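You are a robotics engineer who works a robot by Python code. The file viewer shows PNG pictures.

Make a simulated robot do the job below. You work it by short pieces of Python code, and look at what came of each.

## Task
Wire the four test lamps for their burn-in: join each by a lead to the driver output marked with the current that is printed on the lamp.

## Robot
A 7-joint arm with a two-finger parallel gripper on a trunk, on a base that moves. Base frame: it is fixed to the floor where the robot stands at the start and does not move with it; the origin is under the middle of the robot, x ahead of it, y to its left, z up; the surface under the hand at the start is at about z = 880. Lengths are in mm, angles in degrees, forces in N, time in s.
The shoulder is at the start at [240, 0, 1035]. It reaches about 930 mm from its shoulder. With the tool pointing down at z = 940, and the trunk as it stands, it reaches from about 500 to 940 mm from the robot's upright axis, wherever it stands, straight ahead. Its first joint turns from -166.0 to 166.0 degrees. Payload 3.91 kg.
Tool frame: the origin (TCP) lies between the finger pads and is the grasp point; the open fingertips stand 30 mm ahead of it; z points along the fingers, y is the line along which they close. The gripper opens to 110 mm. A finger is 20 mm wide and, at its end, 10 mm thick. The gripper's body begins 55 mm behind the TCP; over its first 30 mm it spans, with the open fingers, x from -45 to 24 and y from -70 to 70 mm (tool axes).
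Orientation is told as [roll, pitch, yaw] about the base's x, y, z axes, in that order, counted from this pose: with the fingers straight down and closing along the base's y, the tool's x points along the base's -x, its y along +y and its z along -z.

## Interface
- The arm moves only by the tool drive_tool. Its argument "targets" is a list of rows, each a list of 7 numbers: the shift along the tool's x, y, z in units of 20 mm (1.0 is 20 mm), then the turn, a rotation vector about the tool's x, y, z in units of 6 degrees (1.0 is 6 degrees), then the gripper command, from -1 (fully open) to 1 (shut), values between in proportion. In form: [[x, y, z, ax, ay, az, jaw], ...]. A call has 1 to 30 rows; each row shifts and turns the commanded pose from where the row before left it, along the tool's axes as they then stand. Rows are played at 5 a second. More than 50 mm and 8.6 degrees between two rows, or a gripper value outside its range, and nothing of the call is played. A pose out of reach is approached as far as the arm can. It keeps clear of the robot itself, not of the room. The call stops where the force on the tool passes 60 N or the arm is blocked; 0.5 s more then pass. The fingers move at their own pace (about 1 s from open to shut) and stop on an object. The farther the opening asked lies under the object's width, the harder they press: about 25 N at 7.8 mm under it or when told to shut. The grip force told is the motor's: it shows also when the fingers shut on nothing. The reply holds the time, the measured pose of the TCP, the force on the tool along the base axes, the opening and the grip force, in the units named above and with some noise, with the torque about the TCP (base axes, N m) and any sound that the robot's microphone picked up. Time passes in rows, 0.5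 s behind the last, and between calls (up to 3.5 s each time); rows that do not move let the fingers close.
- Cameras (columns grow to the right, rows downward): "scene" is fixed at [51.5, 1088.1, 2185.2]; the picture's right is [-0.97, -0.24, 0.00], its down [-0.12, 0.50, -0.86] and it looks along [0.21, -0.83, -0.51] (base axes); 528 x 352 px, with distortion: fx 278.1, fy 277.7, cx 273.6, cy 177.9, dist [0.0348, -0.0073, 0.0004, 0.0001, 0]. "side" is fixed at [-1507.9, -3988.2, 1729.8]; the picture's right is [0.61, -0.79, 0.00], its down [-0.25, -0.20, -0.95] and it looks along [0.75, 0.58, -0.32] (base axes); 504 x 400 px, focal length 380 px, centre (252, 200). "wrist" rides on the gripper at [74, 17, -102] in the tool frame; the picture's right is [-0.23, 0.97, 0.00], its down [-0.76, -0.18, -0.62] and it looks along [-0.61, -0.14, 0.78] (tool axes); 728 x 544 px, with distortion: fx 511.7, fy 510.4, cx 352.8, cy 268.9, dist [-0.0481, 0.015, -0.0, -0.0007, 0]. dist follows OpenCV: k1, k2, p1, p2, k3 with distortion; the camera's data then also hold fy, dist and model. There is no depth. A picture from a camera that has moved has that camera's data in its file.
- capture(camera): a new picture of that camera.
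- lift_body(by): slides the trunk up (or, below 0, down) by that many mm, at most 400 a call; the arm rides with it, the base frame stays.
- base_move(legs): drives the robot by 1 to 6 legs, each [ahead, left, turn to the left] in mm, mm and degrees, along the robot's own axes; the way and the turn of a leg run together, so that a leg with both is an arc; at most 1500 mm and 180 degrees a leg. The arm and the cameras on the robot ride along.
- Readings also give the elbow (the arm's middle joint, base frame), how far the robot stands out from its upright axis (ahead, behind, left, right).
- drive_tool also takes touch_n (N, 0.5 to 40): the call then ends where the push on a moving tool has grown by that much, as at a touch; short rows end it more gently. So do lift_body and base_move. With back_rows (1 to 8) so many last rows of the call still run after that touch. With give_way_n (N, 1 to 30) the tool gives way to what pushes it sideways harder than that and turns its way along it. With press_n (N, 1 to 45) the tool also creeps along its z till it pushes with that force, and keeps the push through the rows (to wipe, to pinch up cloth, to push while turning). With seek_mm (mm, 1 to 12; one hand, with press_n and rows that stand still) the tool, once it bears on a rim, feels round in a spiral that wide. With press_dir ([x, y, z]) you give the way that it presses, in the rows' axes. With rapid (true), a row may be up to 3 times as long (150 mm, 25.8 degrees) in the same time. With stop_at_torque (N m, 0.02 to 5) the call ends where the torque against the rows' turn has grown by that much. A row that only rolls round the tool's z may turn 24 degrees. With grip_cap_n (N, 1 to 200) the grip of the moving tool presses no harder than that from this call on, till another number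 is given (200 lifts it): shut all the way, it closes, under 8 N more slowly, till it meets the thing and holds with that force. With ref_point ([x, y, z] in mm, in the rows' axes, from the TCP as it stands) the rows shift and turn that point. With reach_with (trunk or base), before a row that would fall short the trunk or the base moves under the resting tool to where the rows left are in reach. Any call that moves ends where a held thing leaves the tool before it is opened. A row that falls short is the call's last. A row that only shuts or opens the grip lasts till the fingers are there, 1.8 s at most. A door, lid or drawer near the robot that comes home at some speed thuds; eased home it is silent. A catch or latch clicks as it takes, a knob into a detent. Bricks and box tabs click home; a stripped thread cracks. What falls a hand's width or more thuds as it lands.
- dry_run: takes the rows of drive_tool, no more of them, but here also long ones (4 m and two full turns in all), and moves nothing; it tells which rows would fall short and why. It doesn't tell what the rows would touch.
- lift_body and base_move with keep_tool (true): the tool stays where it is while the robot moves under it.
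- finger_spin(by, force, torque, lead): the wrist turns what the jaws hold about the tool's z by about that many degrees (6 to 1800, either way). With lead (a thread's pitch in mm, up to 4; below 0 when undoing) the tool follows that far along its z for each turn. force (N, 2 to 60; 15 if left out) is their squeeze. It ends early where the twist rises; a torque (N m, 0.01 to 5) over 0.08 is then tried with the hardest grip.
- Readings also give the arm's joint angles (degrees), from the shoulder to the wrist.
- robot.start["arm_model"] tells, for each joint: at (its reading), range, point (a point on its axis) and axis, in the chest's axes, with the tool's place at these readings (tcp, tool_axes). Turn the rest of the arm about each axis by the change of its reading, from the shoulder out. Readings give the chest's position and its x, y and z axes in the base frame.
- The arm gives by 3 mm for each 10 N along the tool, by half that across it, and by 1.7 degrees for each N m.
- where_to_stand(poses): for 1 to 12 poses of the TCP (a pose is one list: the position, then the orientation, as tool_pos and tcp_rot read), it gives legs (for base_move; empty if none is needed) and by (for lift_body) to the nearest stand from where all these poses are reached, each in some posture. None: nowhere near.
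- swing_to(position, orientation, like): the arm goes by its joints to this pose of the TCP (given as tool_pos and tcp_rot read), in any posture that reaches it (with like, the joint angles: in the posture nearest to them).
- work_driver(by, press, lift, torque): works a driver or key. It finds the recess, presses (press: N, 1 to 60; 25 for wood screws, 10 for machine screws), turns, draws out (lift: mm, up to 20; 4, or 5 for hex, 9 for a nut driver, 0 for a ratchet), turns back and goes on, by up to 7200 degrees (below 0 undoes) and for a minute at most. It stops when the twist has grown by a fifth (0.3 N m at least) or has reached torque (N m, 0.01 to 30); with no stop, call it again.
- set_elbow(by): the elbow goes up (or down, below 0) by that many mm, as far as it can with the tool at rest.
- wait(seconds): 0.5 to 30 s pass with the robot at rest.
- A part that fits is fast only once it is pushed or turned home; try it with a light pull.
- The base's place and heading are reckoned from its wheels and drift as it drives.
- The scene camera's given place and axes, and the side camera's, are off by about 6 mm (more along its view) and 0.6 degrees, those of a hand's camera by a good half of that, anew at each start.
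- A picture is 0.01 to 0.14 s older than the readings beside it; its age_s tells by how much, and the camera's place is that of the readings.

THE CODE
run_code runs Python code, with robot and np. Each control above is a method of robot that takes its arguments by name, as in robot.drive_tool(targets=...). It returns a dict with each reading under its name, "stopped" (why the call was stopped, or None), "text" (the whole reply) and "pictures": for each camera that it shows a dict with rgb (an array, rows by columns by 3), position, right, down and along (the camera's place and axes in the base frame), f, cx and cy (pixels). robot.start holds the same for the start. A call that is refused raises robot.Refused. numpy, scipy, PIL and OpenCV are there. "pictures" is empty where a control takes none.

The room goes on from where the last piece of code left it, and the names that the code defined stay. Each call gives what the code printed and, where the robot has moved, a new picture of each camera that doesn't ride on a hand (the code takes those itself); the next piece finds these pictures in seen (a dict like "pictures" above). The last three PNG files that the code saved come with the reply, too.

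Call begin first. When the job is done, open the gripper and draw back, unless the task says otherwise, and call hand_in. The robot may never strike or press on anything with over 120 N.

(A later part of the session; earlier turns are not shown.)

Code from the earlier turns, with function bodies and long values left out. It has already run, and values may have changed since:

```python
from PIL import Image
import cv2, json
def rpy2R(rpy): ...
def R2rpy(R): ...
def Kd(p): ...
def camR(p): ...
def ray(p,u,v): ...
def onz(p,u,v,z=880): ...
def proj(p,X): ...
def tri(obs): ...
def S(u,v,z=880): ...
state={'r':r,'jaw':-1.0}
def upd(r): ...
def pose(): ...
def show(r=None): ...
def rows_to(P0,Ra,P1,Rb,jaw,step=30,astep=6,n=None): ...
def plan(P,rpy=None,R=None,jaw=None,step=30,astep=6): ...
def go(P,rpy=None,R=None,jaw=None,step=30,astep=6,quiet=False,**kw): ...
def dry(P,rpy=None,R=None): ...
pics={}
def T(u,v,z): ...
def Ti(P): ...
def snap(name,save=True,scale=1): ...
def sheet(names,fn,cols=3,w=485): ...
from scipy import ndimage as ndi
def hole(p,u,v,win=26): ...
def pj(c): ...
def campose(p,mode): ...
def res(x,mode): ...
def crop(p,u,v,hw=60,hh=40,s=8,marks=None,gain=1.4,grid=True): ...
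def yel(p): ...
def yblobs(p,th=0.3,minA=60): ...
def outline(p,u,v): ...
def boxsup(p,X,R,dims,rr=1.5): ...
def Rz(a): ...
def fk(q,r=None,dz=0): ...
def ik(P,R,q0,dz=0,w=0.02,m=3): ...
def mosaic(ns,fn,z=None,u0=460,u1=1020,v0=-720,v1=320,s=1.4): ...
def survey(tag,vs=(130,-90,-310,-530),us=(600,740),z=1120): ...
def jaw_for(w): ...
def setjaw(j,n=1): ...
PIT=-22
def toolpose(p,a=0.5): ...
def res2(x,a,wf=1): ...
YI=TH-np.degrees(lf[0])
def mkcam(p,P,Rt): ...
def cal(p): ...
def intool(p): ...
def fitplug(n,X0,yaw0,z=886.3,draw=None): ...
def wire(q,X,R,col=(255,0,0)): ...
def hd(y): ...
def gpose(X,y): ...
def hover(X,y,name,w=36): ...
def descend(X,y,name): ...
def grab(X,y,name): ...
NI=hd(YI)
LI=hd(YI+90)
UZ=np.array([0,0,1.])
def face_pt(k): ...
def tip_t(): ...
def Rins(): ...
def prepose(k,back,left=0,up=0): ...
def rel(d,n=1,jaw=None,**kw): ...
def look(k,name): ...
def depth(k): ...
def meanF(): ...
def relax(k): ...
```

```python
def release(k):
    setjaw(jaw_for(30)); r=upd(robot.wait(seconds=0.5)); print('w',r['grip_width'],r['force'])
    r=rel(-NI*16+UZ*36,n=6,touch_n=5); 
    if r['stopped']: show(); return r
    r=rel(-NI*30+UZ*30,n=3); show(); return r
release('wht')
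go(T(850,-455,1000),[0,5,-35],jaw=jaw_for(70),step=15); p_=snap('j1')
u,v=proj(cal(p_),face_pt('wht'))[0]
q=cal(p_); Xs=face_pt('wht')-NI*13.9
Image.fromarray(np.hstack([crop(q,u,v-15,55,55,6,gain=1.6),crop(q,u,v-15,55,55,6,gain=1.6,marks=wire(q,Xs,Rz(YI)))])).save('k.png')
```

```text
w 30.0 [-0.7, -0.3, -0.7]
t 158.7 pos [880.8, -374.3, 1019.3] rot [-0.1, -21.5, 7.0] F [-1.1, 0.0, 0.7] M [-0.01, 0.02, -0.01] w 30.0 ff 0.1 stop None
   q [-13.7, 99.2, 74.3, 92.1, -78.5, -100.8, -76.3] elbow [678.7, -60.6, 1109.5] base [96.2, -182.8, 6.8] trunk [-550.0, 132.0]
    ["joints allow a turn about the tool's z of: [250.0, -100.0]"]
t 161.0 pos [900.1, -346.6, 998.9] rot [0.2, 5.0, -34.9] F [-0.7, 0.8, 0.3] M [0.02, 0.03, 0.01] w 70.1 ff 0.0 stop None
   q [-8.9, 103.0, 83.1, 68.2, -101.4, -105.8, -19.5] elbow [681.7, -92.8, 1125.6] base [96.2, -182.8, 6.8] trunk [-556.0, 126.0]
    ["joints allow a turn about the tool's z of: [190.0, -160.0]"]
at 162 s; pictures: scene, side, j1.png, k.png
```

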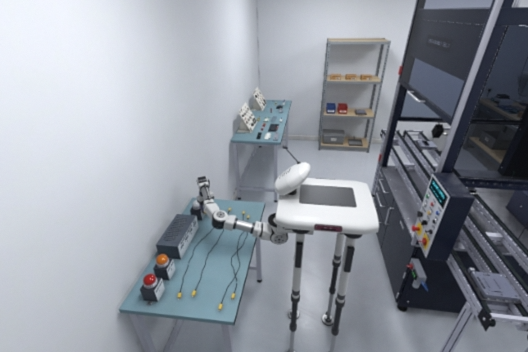

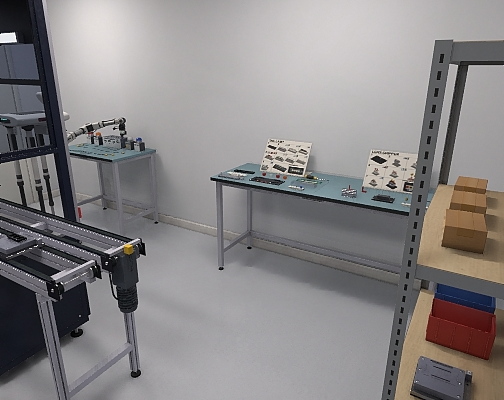

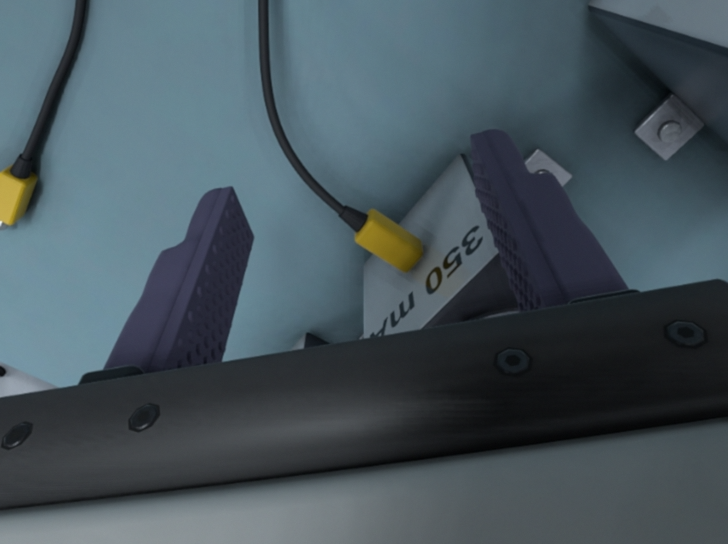

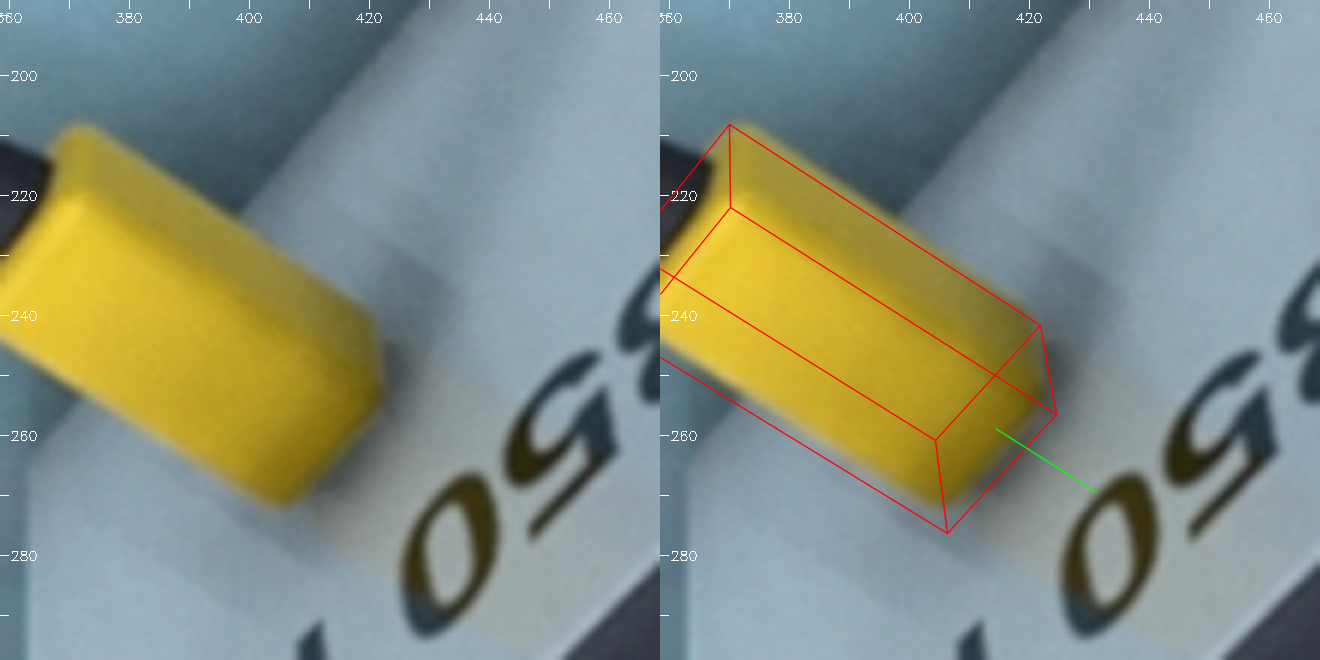

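```python
go(T(770,-430,1030),[0,-5,-10],step=15,quiet=True)
go(T(740,-150,1050),[0,-10,15],jaw=-1,quiet=True); snap('j2')
go(T(760,150,1000),[0,PIT,45],quiet=True); snap('j3')
Xal,yal=fitplug('j3',T(800,178,886),110,z=886.1)
Xp,yp=hover(Xal,yal,'h3')
```

```text
j3 plug [805.7 176.7 886.1] yaw 111.3 rms 0.39
t 174.2 pos [785.2, 253.3, 939.4] rot [0.2, -22.1, 111.3] F [0.1, 0.6, 0.0] M [-0.01, -0.02, -0.02] w 35.3 ff 0.0 stop None
   q [-69.1, 101.7, 89.5, 81.1, -81.4, -102.2, -114.1] elbow [451.9, 180.3, 1107.6] base [96.2, -182.8, 6.8] trunk [-550.0, 132.0]
    ["joints allow a turn about the tool's z of: [280.0, -60.0]"]
h3 plug [805.2 175.  886.3] yaw 111.0 rms 0.57
at 175 s; pictures: scene, side, j3.png, h3.png, k.png
```

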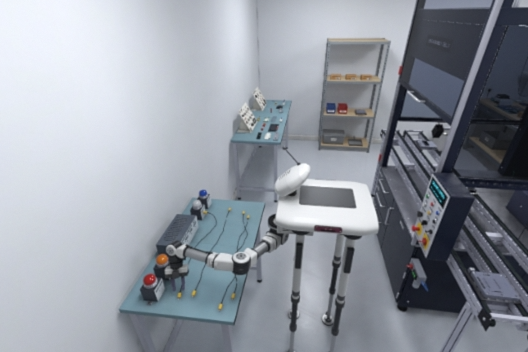

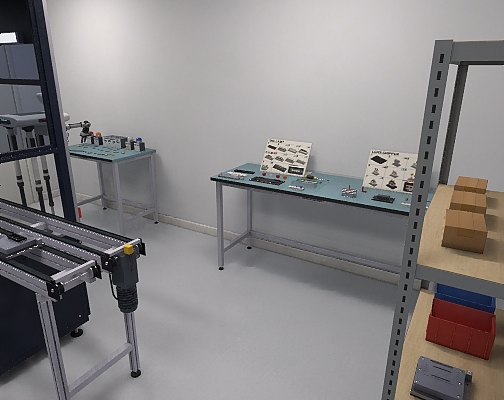

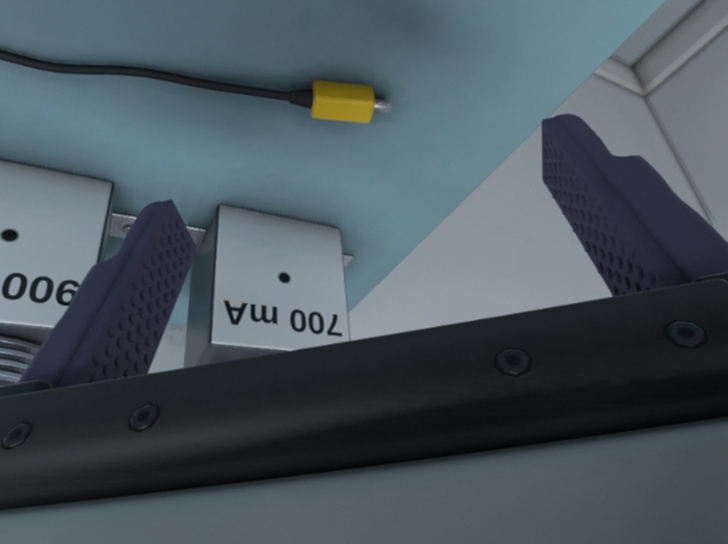

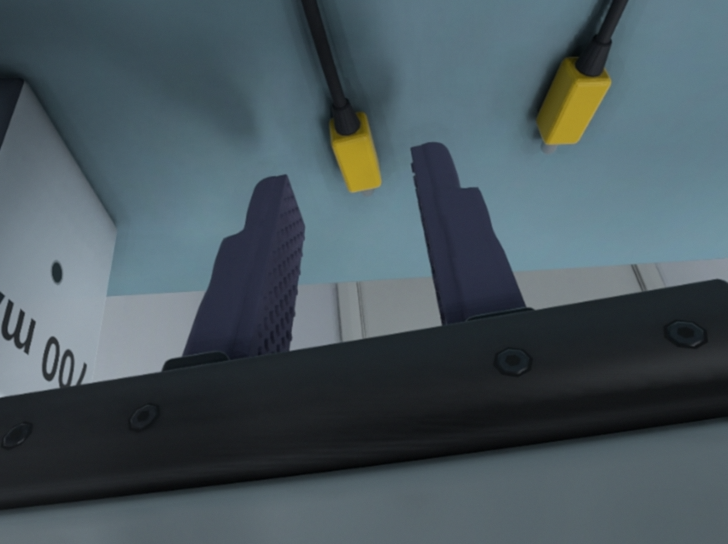

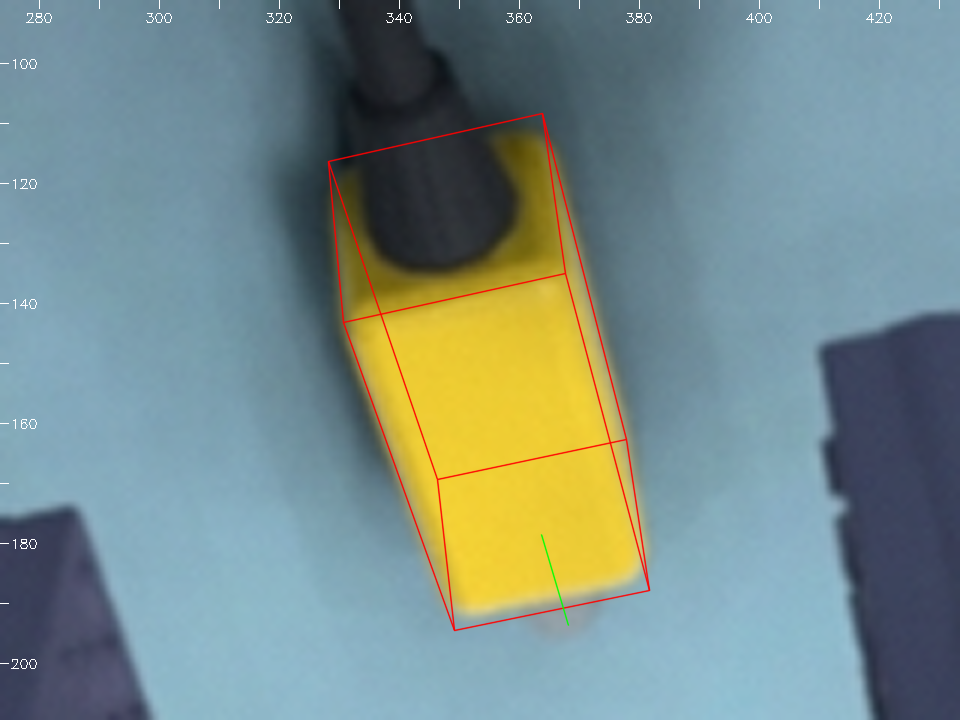

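```python
def pick(Xp,yp,name):
    X2,y2=descend(Xp,yp,name)
    q=cal(pics[name]); Xt=q['R'].T@(X2-q['P'])
    ok=abs(Xt[0]-0.3)<2 and abs(Xt[1])<2.5 and abs(Xt[2]-27.8)<1.6 and abs((y2-yp+180)%360-180)<5
    if ok: grab(X2,y2,name)
    else: print('NOT grabbed')
    return X2,y2
X2,y2=pick(Xp,yp,'h4')
```

```text
t 177.6 pos [781.6, 266.1, 913.4] rot [0.2, -22.2, 110.8] F [-0.6, 0.3, 0.1] M [-0.03, 0.01, 0.02] w 32.5 ff 0.1 stop None
   q [-70.3, 99.6, 91.4, 81.4, -79.5, -99.4, -113.2] elbow [444.4, 185.0, 1097.0] base [96.2, -182.8, 6.8] trunk [-550.0, 132.0]
    ["joints allow a turn about the tool's z of: [280.0, -60.0]"]
h4 plug [805.5 176.4 886.1] yaw 111.3 rms 0.39
plug rel. tool: fwd 10.3 left 0.4 z -26.3 in tool [ 0.3  0.3 28.2]
t 179.3 pos [781.6, 266.0, 913.2] rot [0.2, -22.2, 110.8] F [0.0, 0.4, -0.4] M [0.01, -0.01, -0.04] w 11.9 ff 25.0 stop None
   q [-70.3, 99.6, 91.4, 81.5, -79.5, -99.4, -113.2] elbow [448.5, 186.4, 1095.3] base [96.2, -182.8, 6.8] trunk [-550.0, 132.0]
    ['mean force: [0.36, -0.44, 0.06]']
t 181.4 pos [783.6, 261.4, 957.5] rot [0.2, -22.2, 110.8] F [-0.3, -0.6, -0.2] M [-0.01, -0.03, -0.01] w 11.8 ff 25.0 stop None
   q [-69.5, 102.3, 88.1, 80.0, -81.3, -103.1, -111.9] elbow [452.8, 180.7, 1114.9] base [96.2, -182.8, 6.8] trunk [-550.0, 132.0]
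    ["joints allow a turn about the tool's z of: [280.0, -60.0]"]
at 182 s; pictures: scene, side, h4.png, h4l.png, k.png
```

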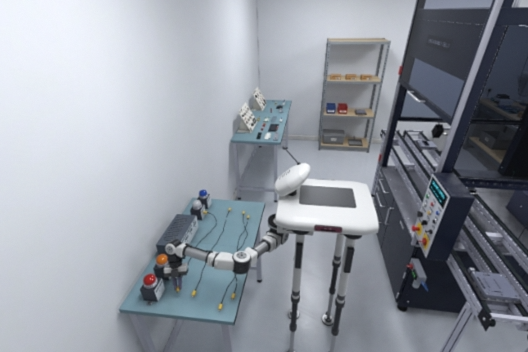

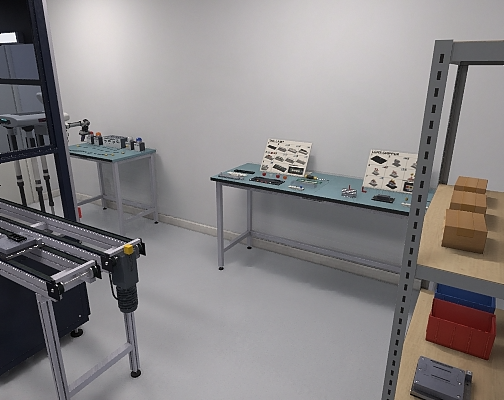

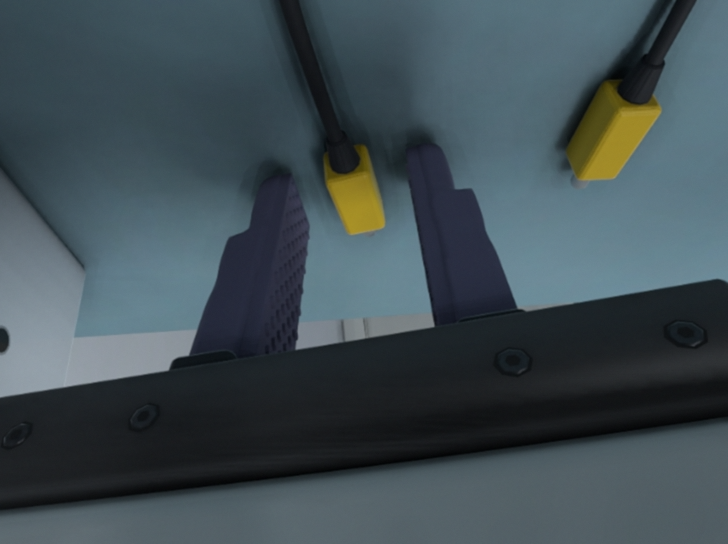

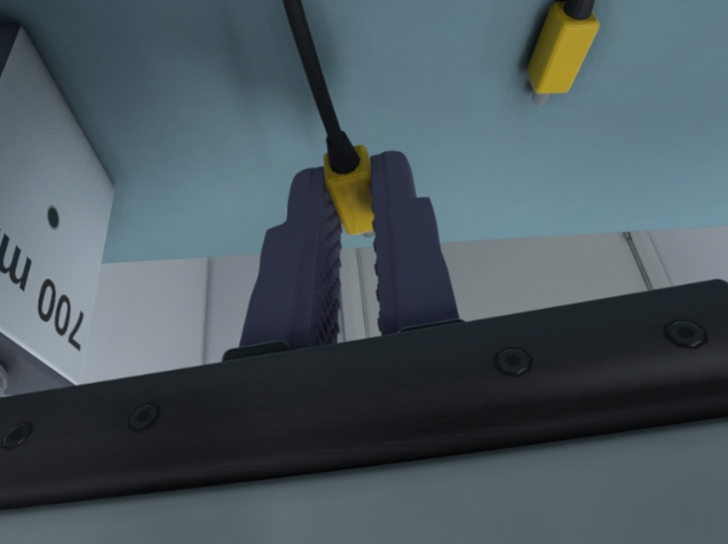

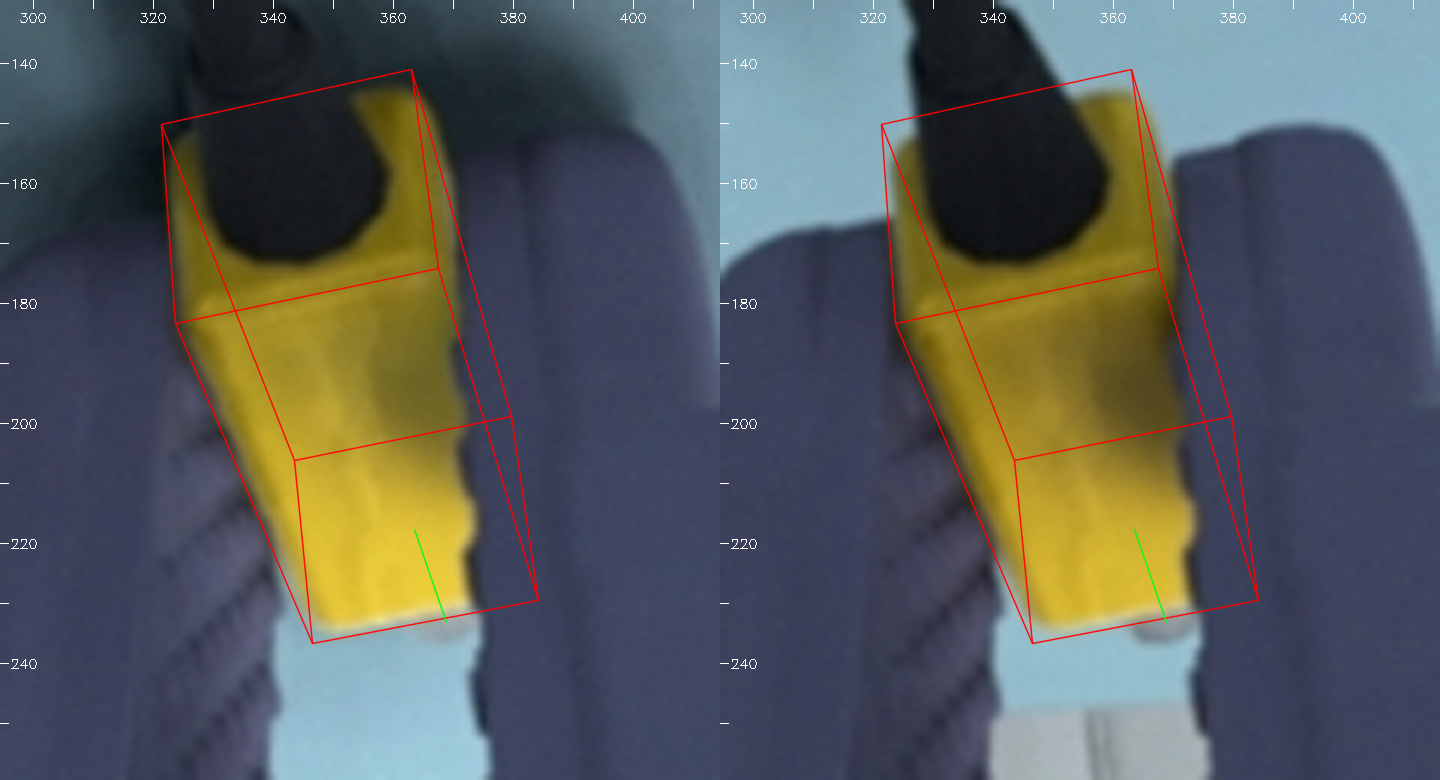

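```python
def sceneshot(fn='s.png'):
    s=robot.capture(camera='scene')['pictures']['scene']['rgb']
    Image.fromarray(s[180:330,110:280]).resize((1020,900),Image.BICUBIC).save(fn)
go(T(770,110,1010),[0,PIT,90],step=14,astep=5,quiet=True)
go(T(730,-30,1020),[0,PIT,50],step=14,astep=5,quiet=True)
go(T(745,-110,1000),[0,PIT,15],step=14,astep=5,quiet=True)
P,R=prepose('d350',55,4,8); go(P,R=R,step=12,astep=5)
P,R=prepose('d350',12,4,0); go(P,R=R,step=6,touch_n=4)
sceneshot()
d=look('d350','i5')
```

```text
t 190.0 pos [818.2, -4.5, 957.0] rot [-0.1, -22.1, 6.7] F [-0.1, 0.2, 0.2] M [0.03, -0.02, -0.02] w 11.9 ff 25.1 stop None
   q [-70.2, 95.8, 76.3, 115.5, -85.2, -84.3, -46.2] elbow [449.7, 188.2, 1078.9] base [96.2, -182.8, 6.8] trunk [-550.0, 132.0]
    ["joints allow a turn about the tool's z of: [210.0, -130.0]"]
t 192.1 pos [861.8, -0.8, 951.0] rot [0.0, -22.0, 6.7] F [0.5, 0.3, 0.1] M [0.01, 0.01, 0.03] w 11.9 ff 24.8 stop None
   q [-64.6, 96.0, 78.6, 106.9, -84.1, -83.0, -43.1] elbow [482.3, 171.0, 1079.5] base [96.2, -182.8, 6.8] trunk [-550.0, 132.0]
    ["joints allow a turn about the tool's z of: [210.0, -130.0]"]
no hole; by map: fwd 11.8 left -4.2 up -0.4
at 193 s; pictures: scene, side, s.png, i5.png, k.png
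```

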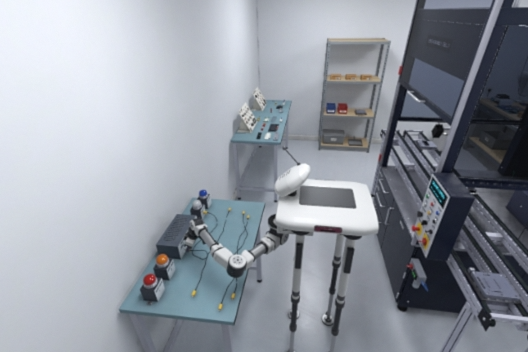

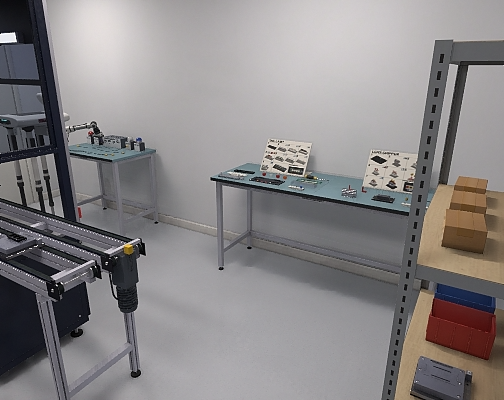

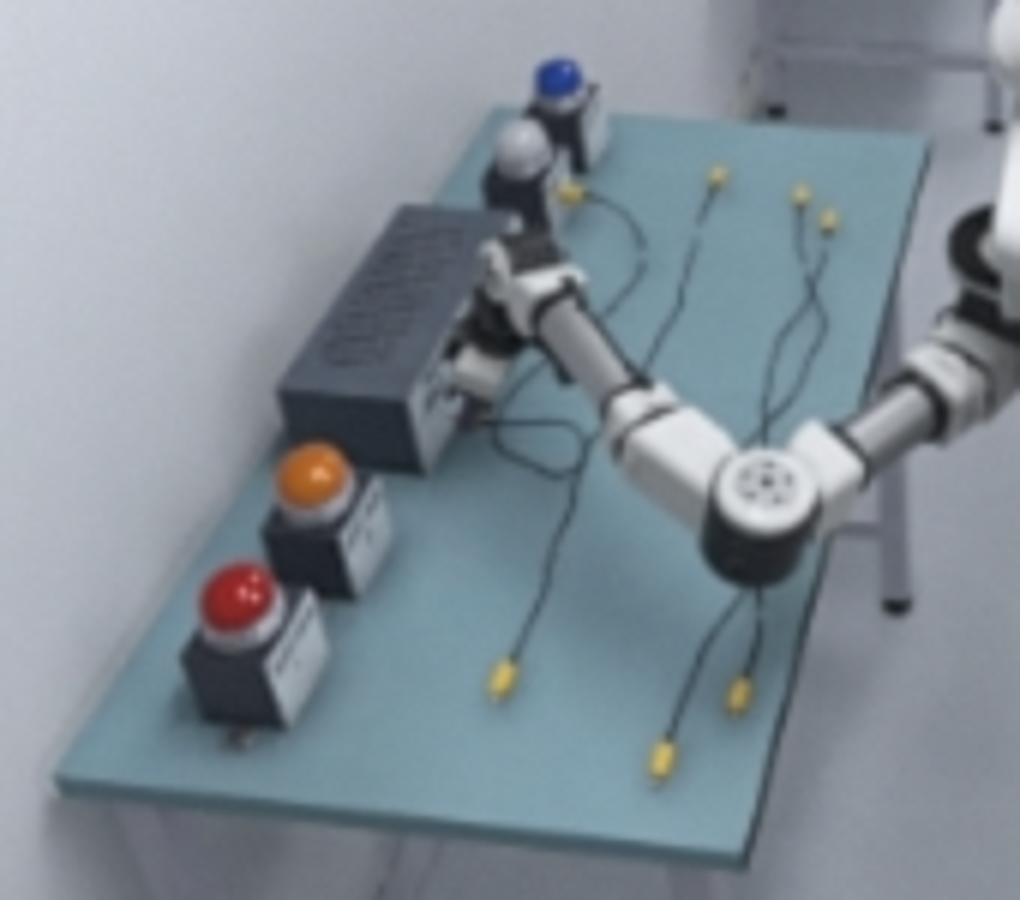

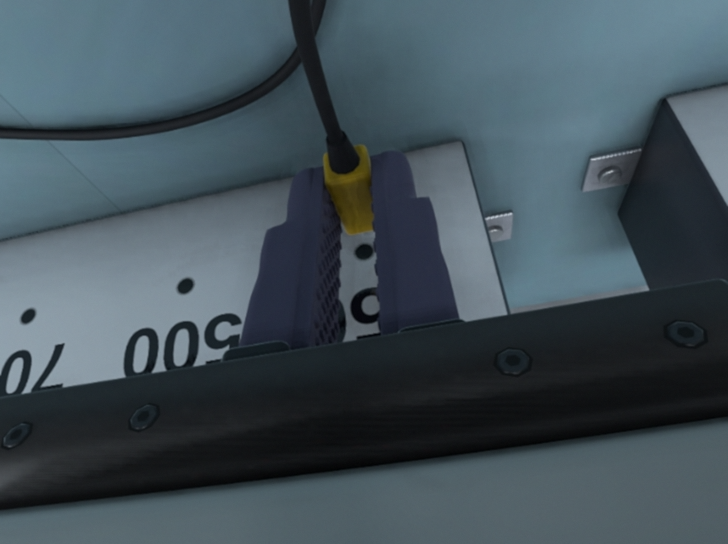

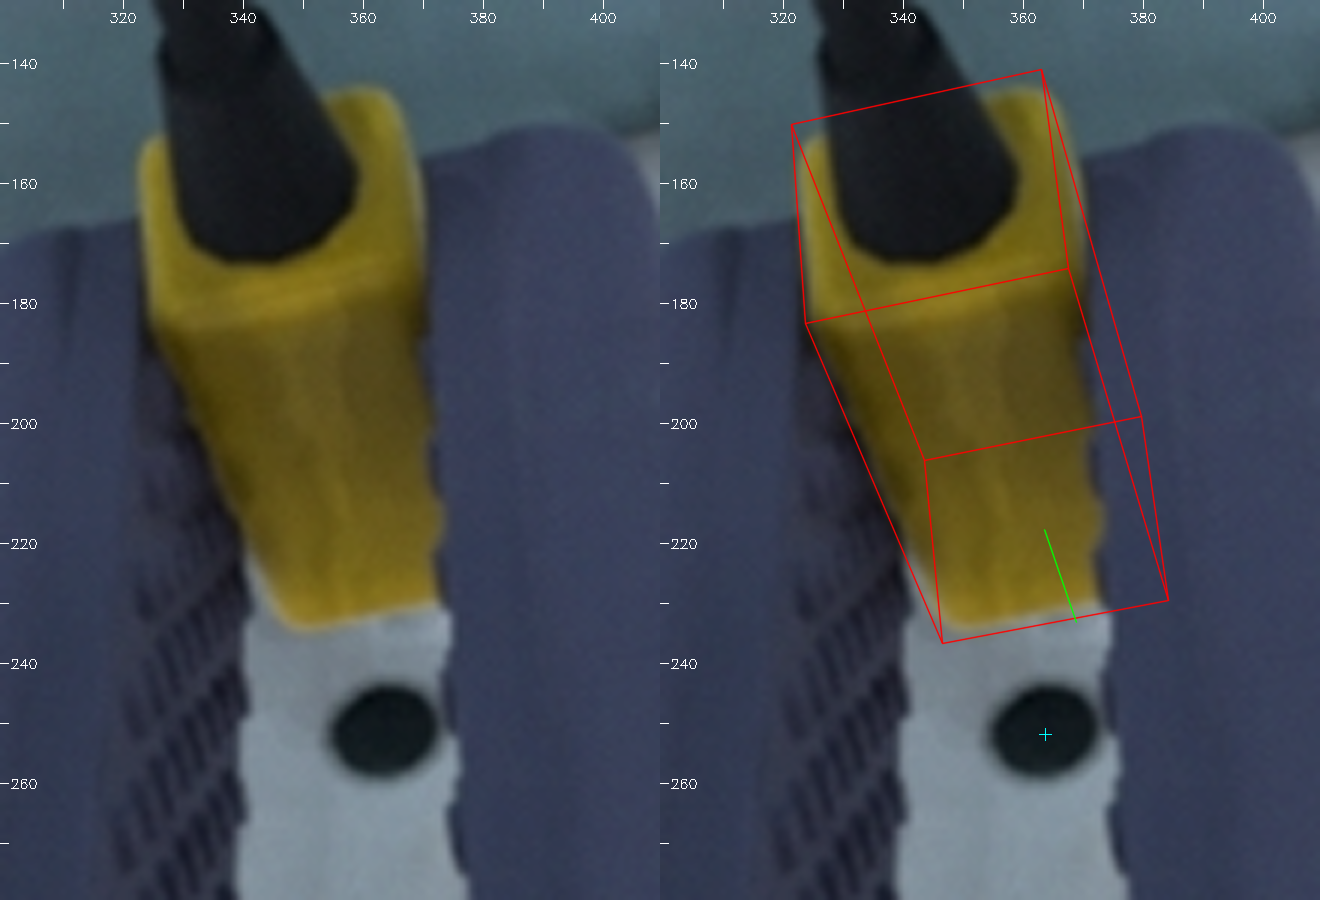

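```python
def hole2(p,u,v,win=14):
    c=p['rgb'].astype(float); u0,v0=int(round(u)),int(round(v)); x0,y0=u0-win,v0-win
    g=cv2.resize(c[y0:v0+win+1,x0:u0+win+1].mean(2),None,fx=4,fy=4,interpolation=cv2.INTER_CUBIC)
    bg=np.percentile(g,80); lo=np.percentile(g,4)
    lab,n=ndi.label(g<lo+0.2*(bg-lo)); 
    if n==0: return None
    best=None
    for i in range(1,n+1):
        ys,xs=np.nonzero(lab==i)
        if len(xs)<16*80: continue
        cu,cv_=(xs.mean()+.5)/4-.5+x0,(ys.mean()+.5)/4-.5+y0; d=np.hypot(cu-u,cv_-v)
        if best is None or d<best[0]: best=(d,cu,cv_,len(xs)/16)
    return None if best is None else best[1:]
def look(k,name):
    p=snap(name); q=cal(p); u,v=proj(q,face_pt(k))[0]; h=hole2(q,u,v,16)
    qt=intool(p); m=wire(qt,state['Xt'],state['Rp'])+[((u,v),(0,255,255))]
    tip=q['P']+q['R']@tip_t(); out=None
    if h:
        o,w=ray(q,h[0],h[1]); H=o+w*((face_pt(k)-o)@NI)/(w@NI); d=H-tip; out=d
        m.append(((h[0],h[1]),(255,0,255)))
        print('hole px',np.round(h,1),'hole-tip: fwd %.1f left %.1f up %.1f'%(d@NI,d@LI,d[2]),' vs map',Ti(H-face_pt(k)),'model tip px',proj(qt,tip_t())[0])
    else:
        d=face_pt(k)-tip; print('no hole; by map: fwd %.1f left %.1f up %.1f'%(d@NI,d@LI,d[2]))
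    Image.fromarray(np.hstack([crop(qt,355,205,55,75,5,gain=1.8),crop(qt,355,205,55,75,5,marks=m,gain=1.8)])).save('k.png')
    return out
def feed(k,d,dl=0.2,du=0.5):
    rel(NI*(d@NI-5)+LI*(d@LI+dl)+UZ*(d[2]+du),n=3); depth(k)
    r=rel(NI*12,n=14,touch_n=6); x=depth(k)
    snap('tmp',save=False); Image.fromarray(crop(intool(pics['tmp']),360,215,40,50,8,gain=2)).save('k.png')
    return x
d=look('d350','i5')
x=feed('d350',d)
```

```text
hole px [363.7 251.2 183.9] hole-tip: fwd 11.8 left -4.1 up -0.7  vs map [ 0.   0.  -0.3] model tip px [368.9 233.2]
tip rel. socket: in -5.1 left 0.3 up 0.8 | F fwd 0.0 left 0.3 up -0.8 | stop:  []
tip rel. socket: in 3.9 left 0.5 up -0.5 | F fwd -0.0 left -0.2 up -0.6 | stop: stopped in row 14: the force on the tool []
at 198 s; pictures: scene, side, i5.png, k.png
```

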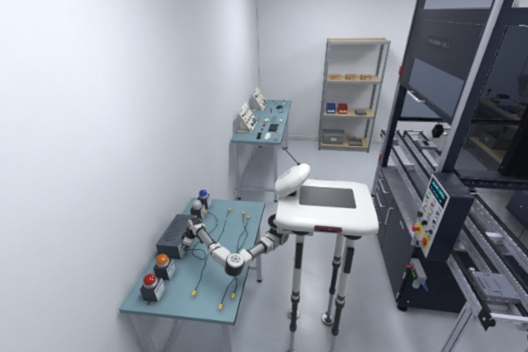

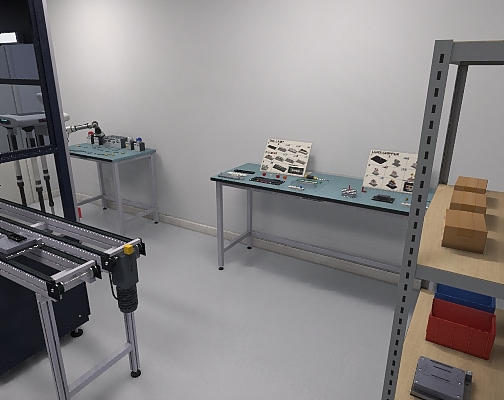

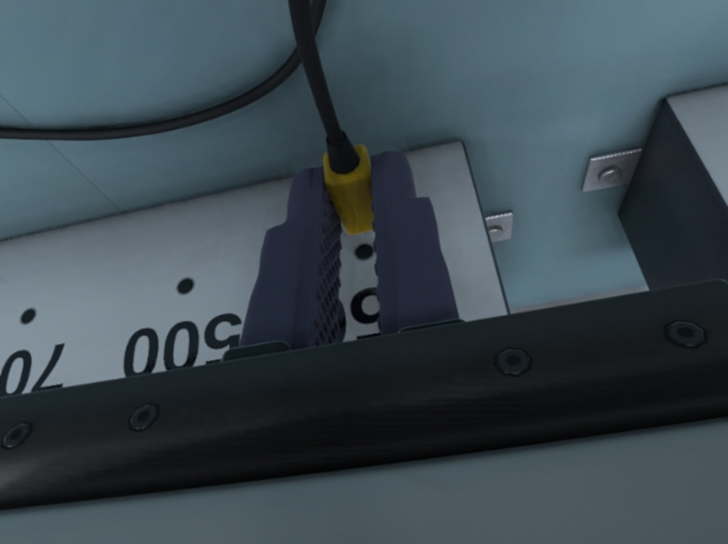

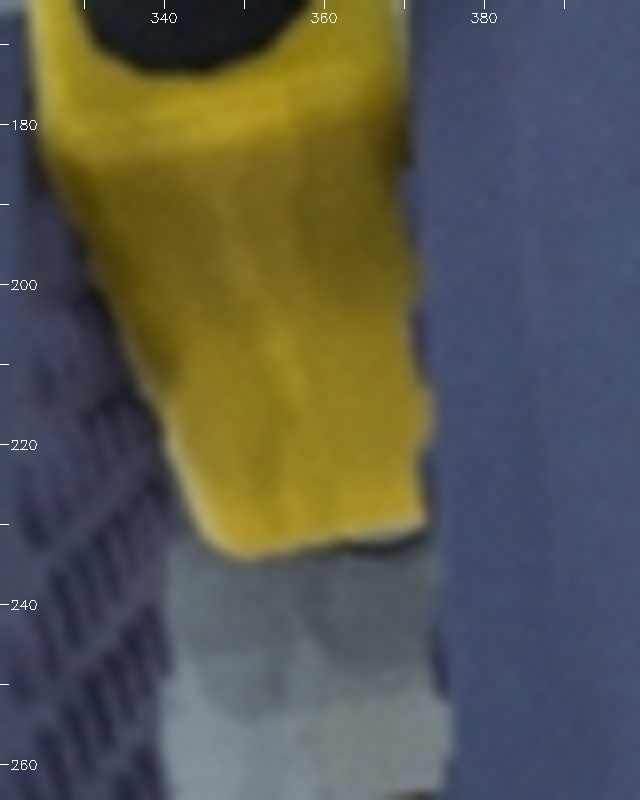

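```python
def home(k):
    r=rel(NI*10.5,n=14,touch_n=18); x=depth(k); sn='snap' in r['text']
    if not sn:
        r=upd(robot.wait(seconds=0.5)); sn='snap' in r['text']
    print('snap',sn,'depth',round(x,1))
    return sn,x
sn,x=home('d350')
if sn and x>7:
    relax('d350'); release('d350'); snap('j4')
```

```text
tip rel. socket: in 9.0 left 0.6 up 0.6 | F fwd -14.9 left 2.1 up -2.7 | stop:  ['heard: snap']
snap True depth 9.0
tip rel. socket: in 9.0 left -0.1 up 1.0 | F fwd -3.1 left -0.0 up -1.2 | stop:  []
tip rel. socket: in 8.6 left 0.1 up 0.6 | F fwd -0.6 left -0.1 up 2.0 | stop:  []
tip rel. socket: in 8.5 left 0.6 up 1.0 | F fwd 0.6 left -0.5 up 1.1 | stop:  []
w 30.0 [-1.1, 0.0, 1.3]
t 209.1 pos [837.7, -7.9, 1019.2] rot [0.1, -22.4, 6.7] F [0.6, 0.3, 0.1] M [-0.01, 0.03, 0.0] w 30.0 ff 0.1 stop None
   q [-66.1, 100.0, 70.7, 108.1, -90.2, -88.8, -43.7] elbow [468.3, 174.4, 1108.3] base [96.2, -182.8, 6.8] trunk [-549.0, 133.0]
    ["joints allow a turn about the tool's z of: [210.0, -120.0]"]
at 210 s; pictures: scene, side, j4.png
```

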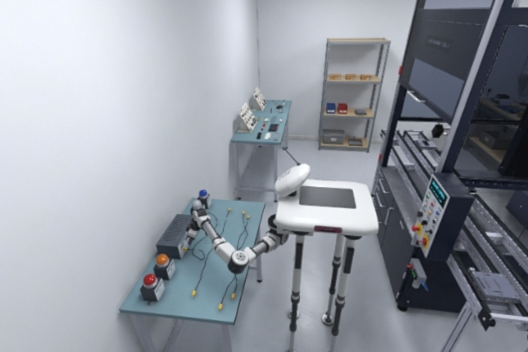

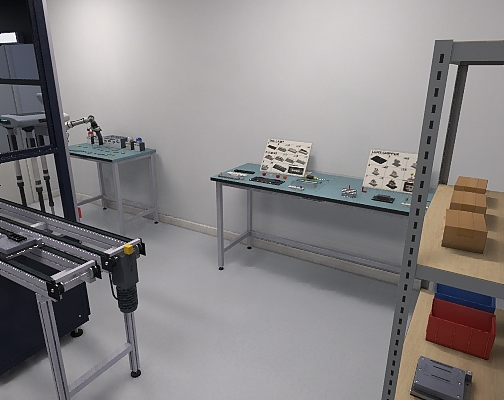

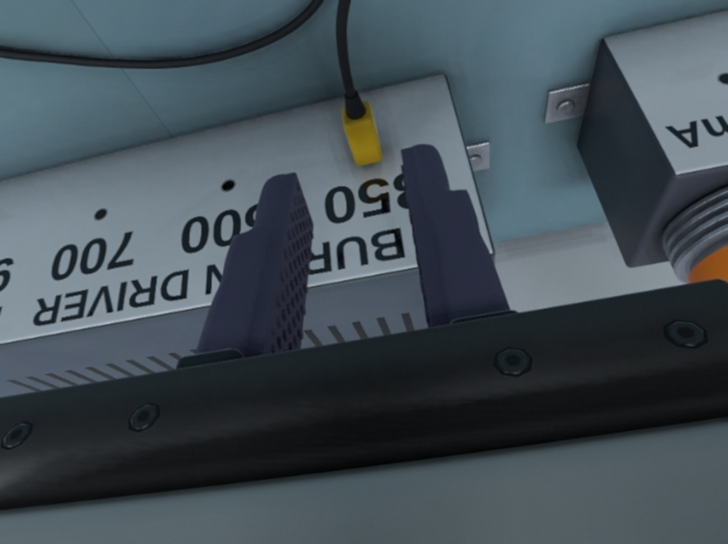

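```python
go(T(740,-110,1060),[0,-10,15],jaw=-1,quiet=True)
ns=survey('m1',us=(690,560),vs=(130,-90,-310,-530),z=1090)
ex=[]
for v,y in [(-400,-70),(-190,-70),(0,-70)]:
    r=go(T(570,v,1010),[0,0,y],quiet=True)
    if r['stopped']: break
    snap(f'x{v}',save=False); ex.append(f'x{v}')
show()
mosaic(ns+ex,'m1.png'); sheet(ex,'sheet.png',cols=2,w=728)
```

```text
t 237.8 pos [566.8, 72.7, 1010.0] rot [-0.1, -0.1, -70.0] F [-0.6, 0.3, 1.0] M [-0.01, 0.0, 0.02] w 109.8 ff 0.1 stop None
   q [-105.7, 103.8, 63.9, 129.1, -117.6, -100.5, 47.7] elbow [228.7, 178.1, 1134.5] base [96.2, -182.8, 6.8] trunk [-549.0, 133.0]
    ['mean force: [-0.17, 0.22, 0.16]']
at 238 s; pictures: scene, side, m1.png, sheet.png
```

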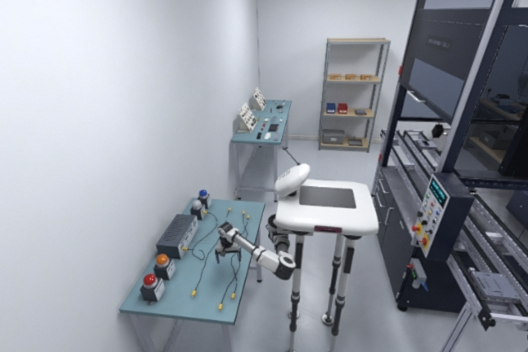

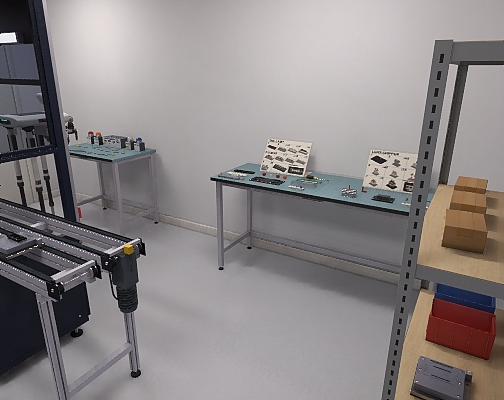

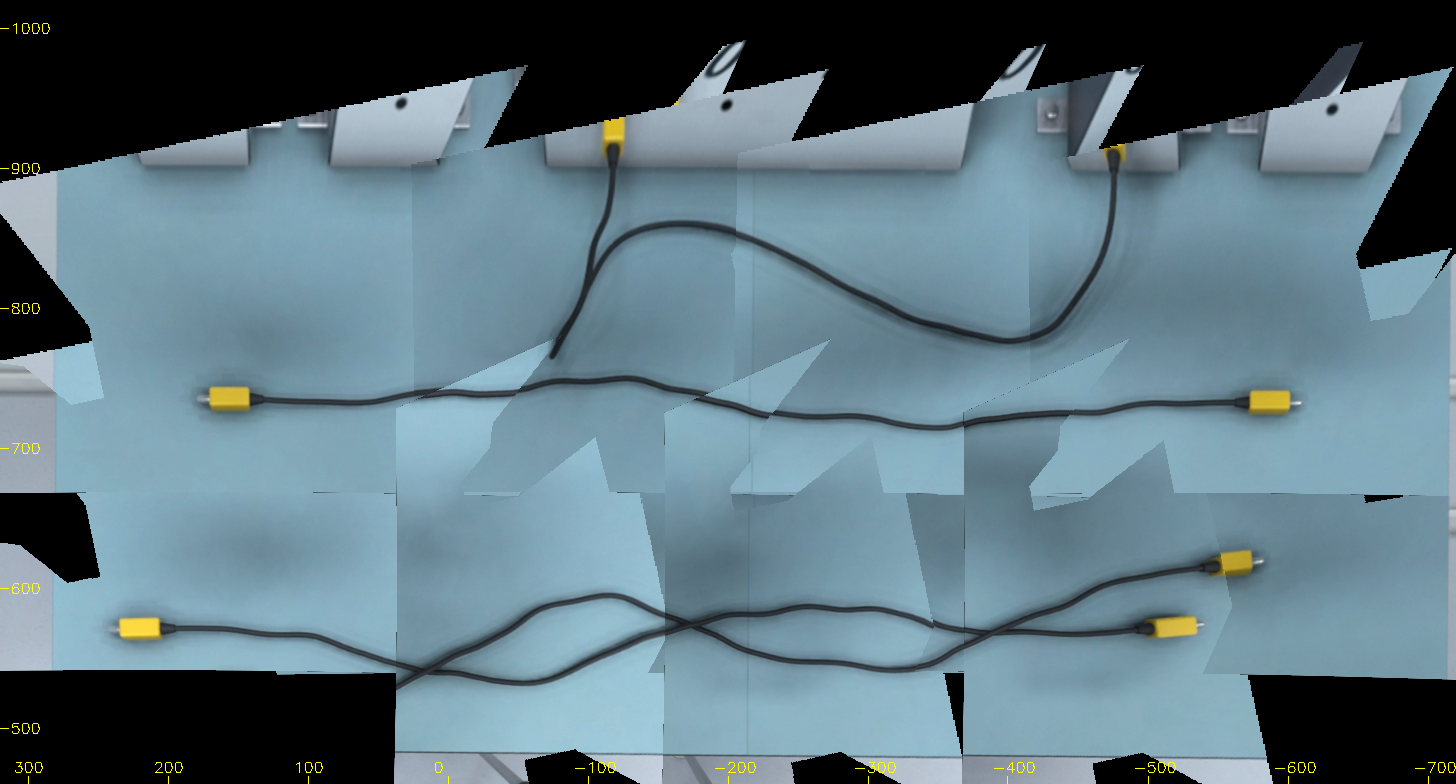

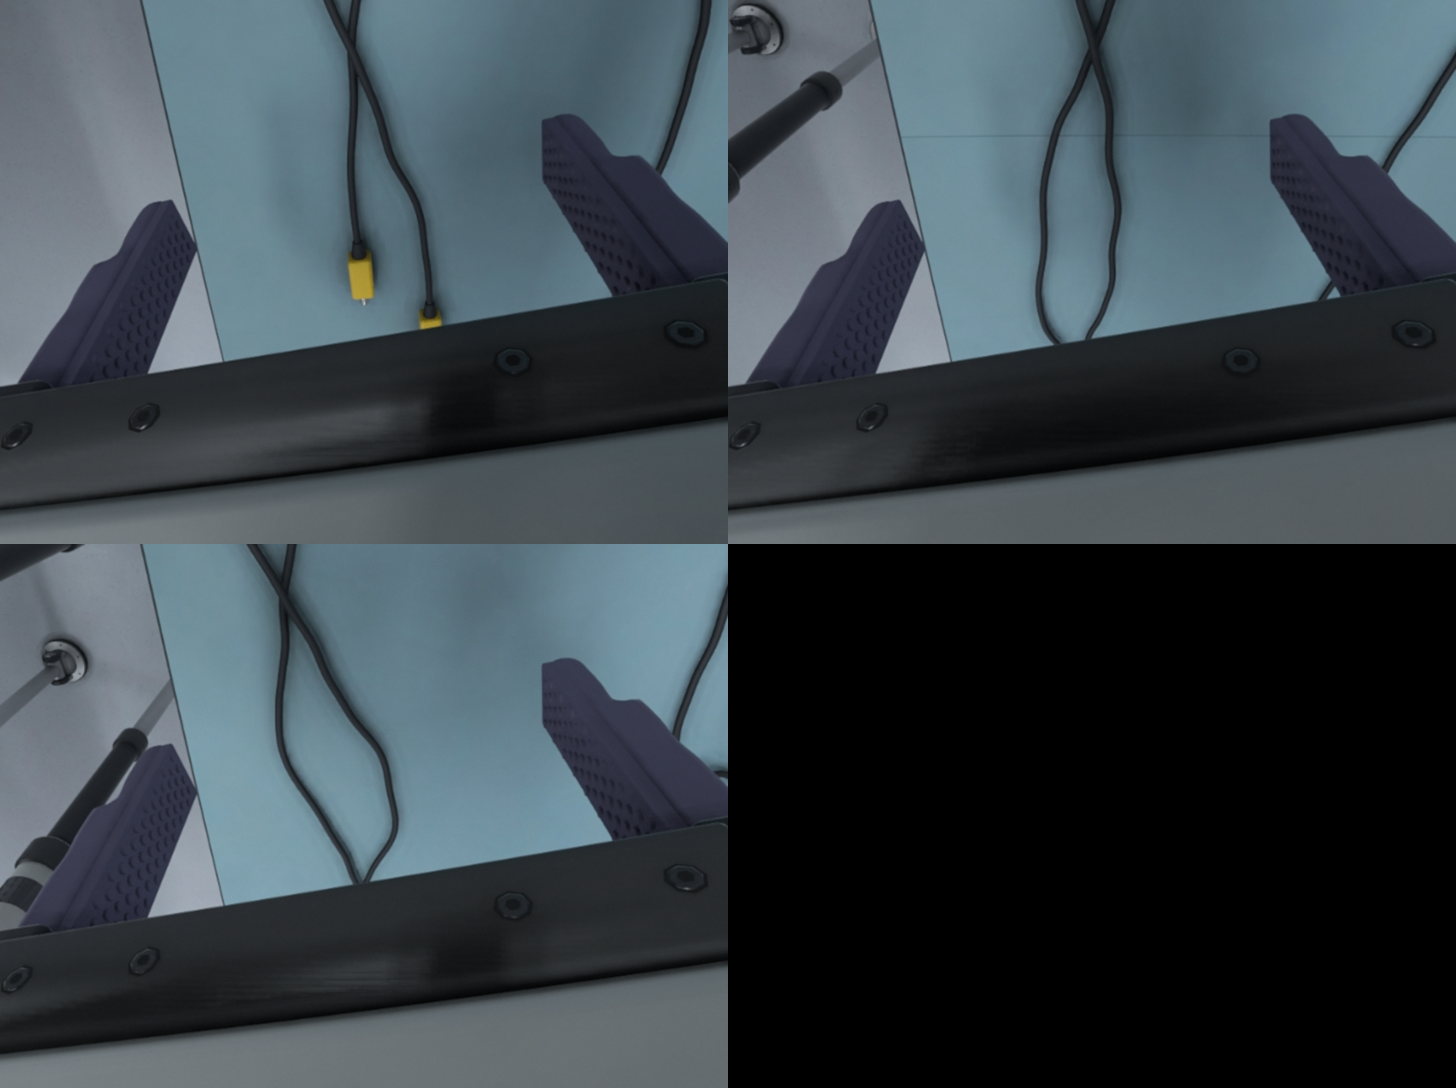

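```python
Image.fromarray(np.hstack([crop(pics['x0'],288,55,35,55,6,gain=3.2),crop(pics['x-190'],365,55,35,55,6,gain=3.2),crop(pics['x-400'],355,55,35,55,6,gain=3.2)])).save('k.png')
```

```text
at 238 s; pictures: k.png
```

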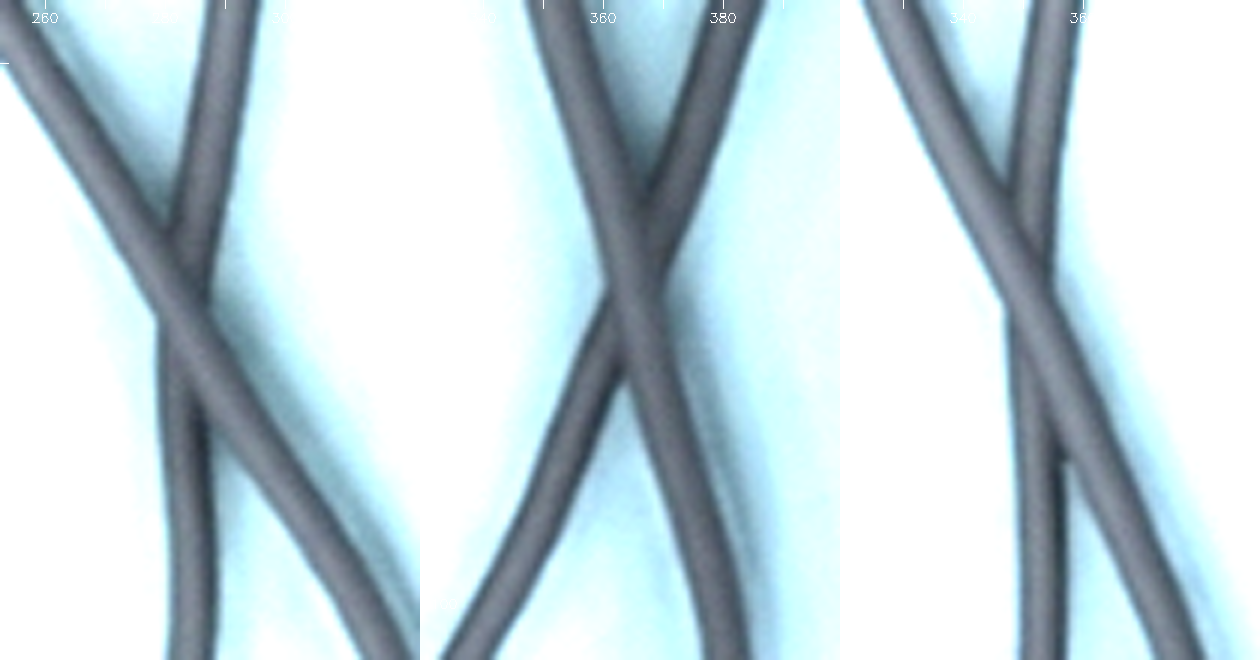

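```python
go(T(700,-300,1040),[0,-10,-70],quiet=True)
Xp,yp=hover(T(733,-587,886),-83,'h5')
X2,y2=pick(Xp,yp,'h6')
```

```text
t 244.9 pos [797.6, -467.1, 941.4] rot [0.0, -22.0, -83.2] F [-0.4, -0.7, 0.3] M [-0.02, 0.0, -0.02] w 35.3 ff 0.1 stop None
   q [-15.8, 99.8, 84.3, 99.0, -103.1, -72.2, 6.5] elbow [673.8, -48.7, 1099.0] base [96.2, -182.8, 6.8] trunk [-549.0, 133.0]
    ["joints allow a turn about the tool's z of: [160.0, -190.0]"]
h5 plug [ 731.9 -584.6  886.3] yaw -83.3 rms 0.41
t 248.1 pos [799.1, -477.5, 911.4] rot [0.0, -21.9, -83.3] F [-0.4, 0.2, 1.0] M [0.0, 0.01, -0.05] w 32.4 ff 0.1 stop None
   q [-14.1, 97.4, 86.6, 98.4, -100.0, -70.4, 5.9] elbow [682.6, -55.5, 1081.5] base [96.2, -182.8, 6.8] trunk [-549.0, 133.0]
    ["joints allow a turn about the tool's z of: [160.0, -190.0]"]
h6 plug [ 731.1 -584.1  886.1] yaw -83.3 rms 0.47
plug rel. tool: fwd 10.7 left -1.6 z -25.7 in tool [-0.4 -1.6 27.8]
t 250.0 pos [799.0, -477.5, 911.4] rot [0.0, -21.9, -83.3] F [0.4, 0.1, 0.1] M [0.01, 0.01, -0.02] w 12.1 ff 24.9 stop None
   q [-14.2, 97.4, 86.6, 98.5, -100.0, -70.4, 5.9] elbow [682.6, -55.5, 1081.5] base [96.2, -182.8, 6.8] trunk [-549.0, 133.0]
    ['mean force: [-0.1, 0.1, -0.2]']
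t 252.1 pos [798.5, -472.0, 957.6] rot [0.0, -21.9, -83.3] F [-0.1, -0.2, -0.4] M [0.0, -0.02, 0.0] w 12.1 ff 25.1 stop None
   q [-14.8, 100.2, 82.7, 97.6, -103.5, -74.0, 6.4] elbow [678.8, -54.4, 1103.1] base [96.2, -182.8, 6.8] trunk [-549.0, 133.0]
    ["joints allow a turn about the tool's z of: [160.0, -190.0]"]
at 253 s; pictures: scene, side, h6.png, h6l.png, k.png
```

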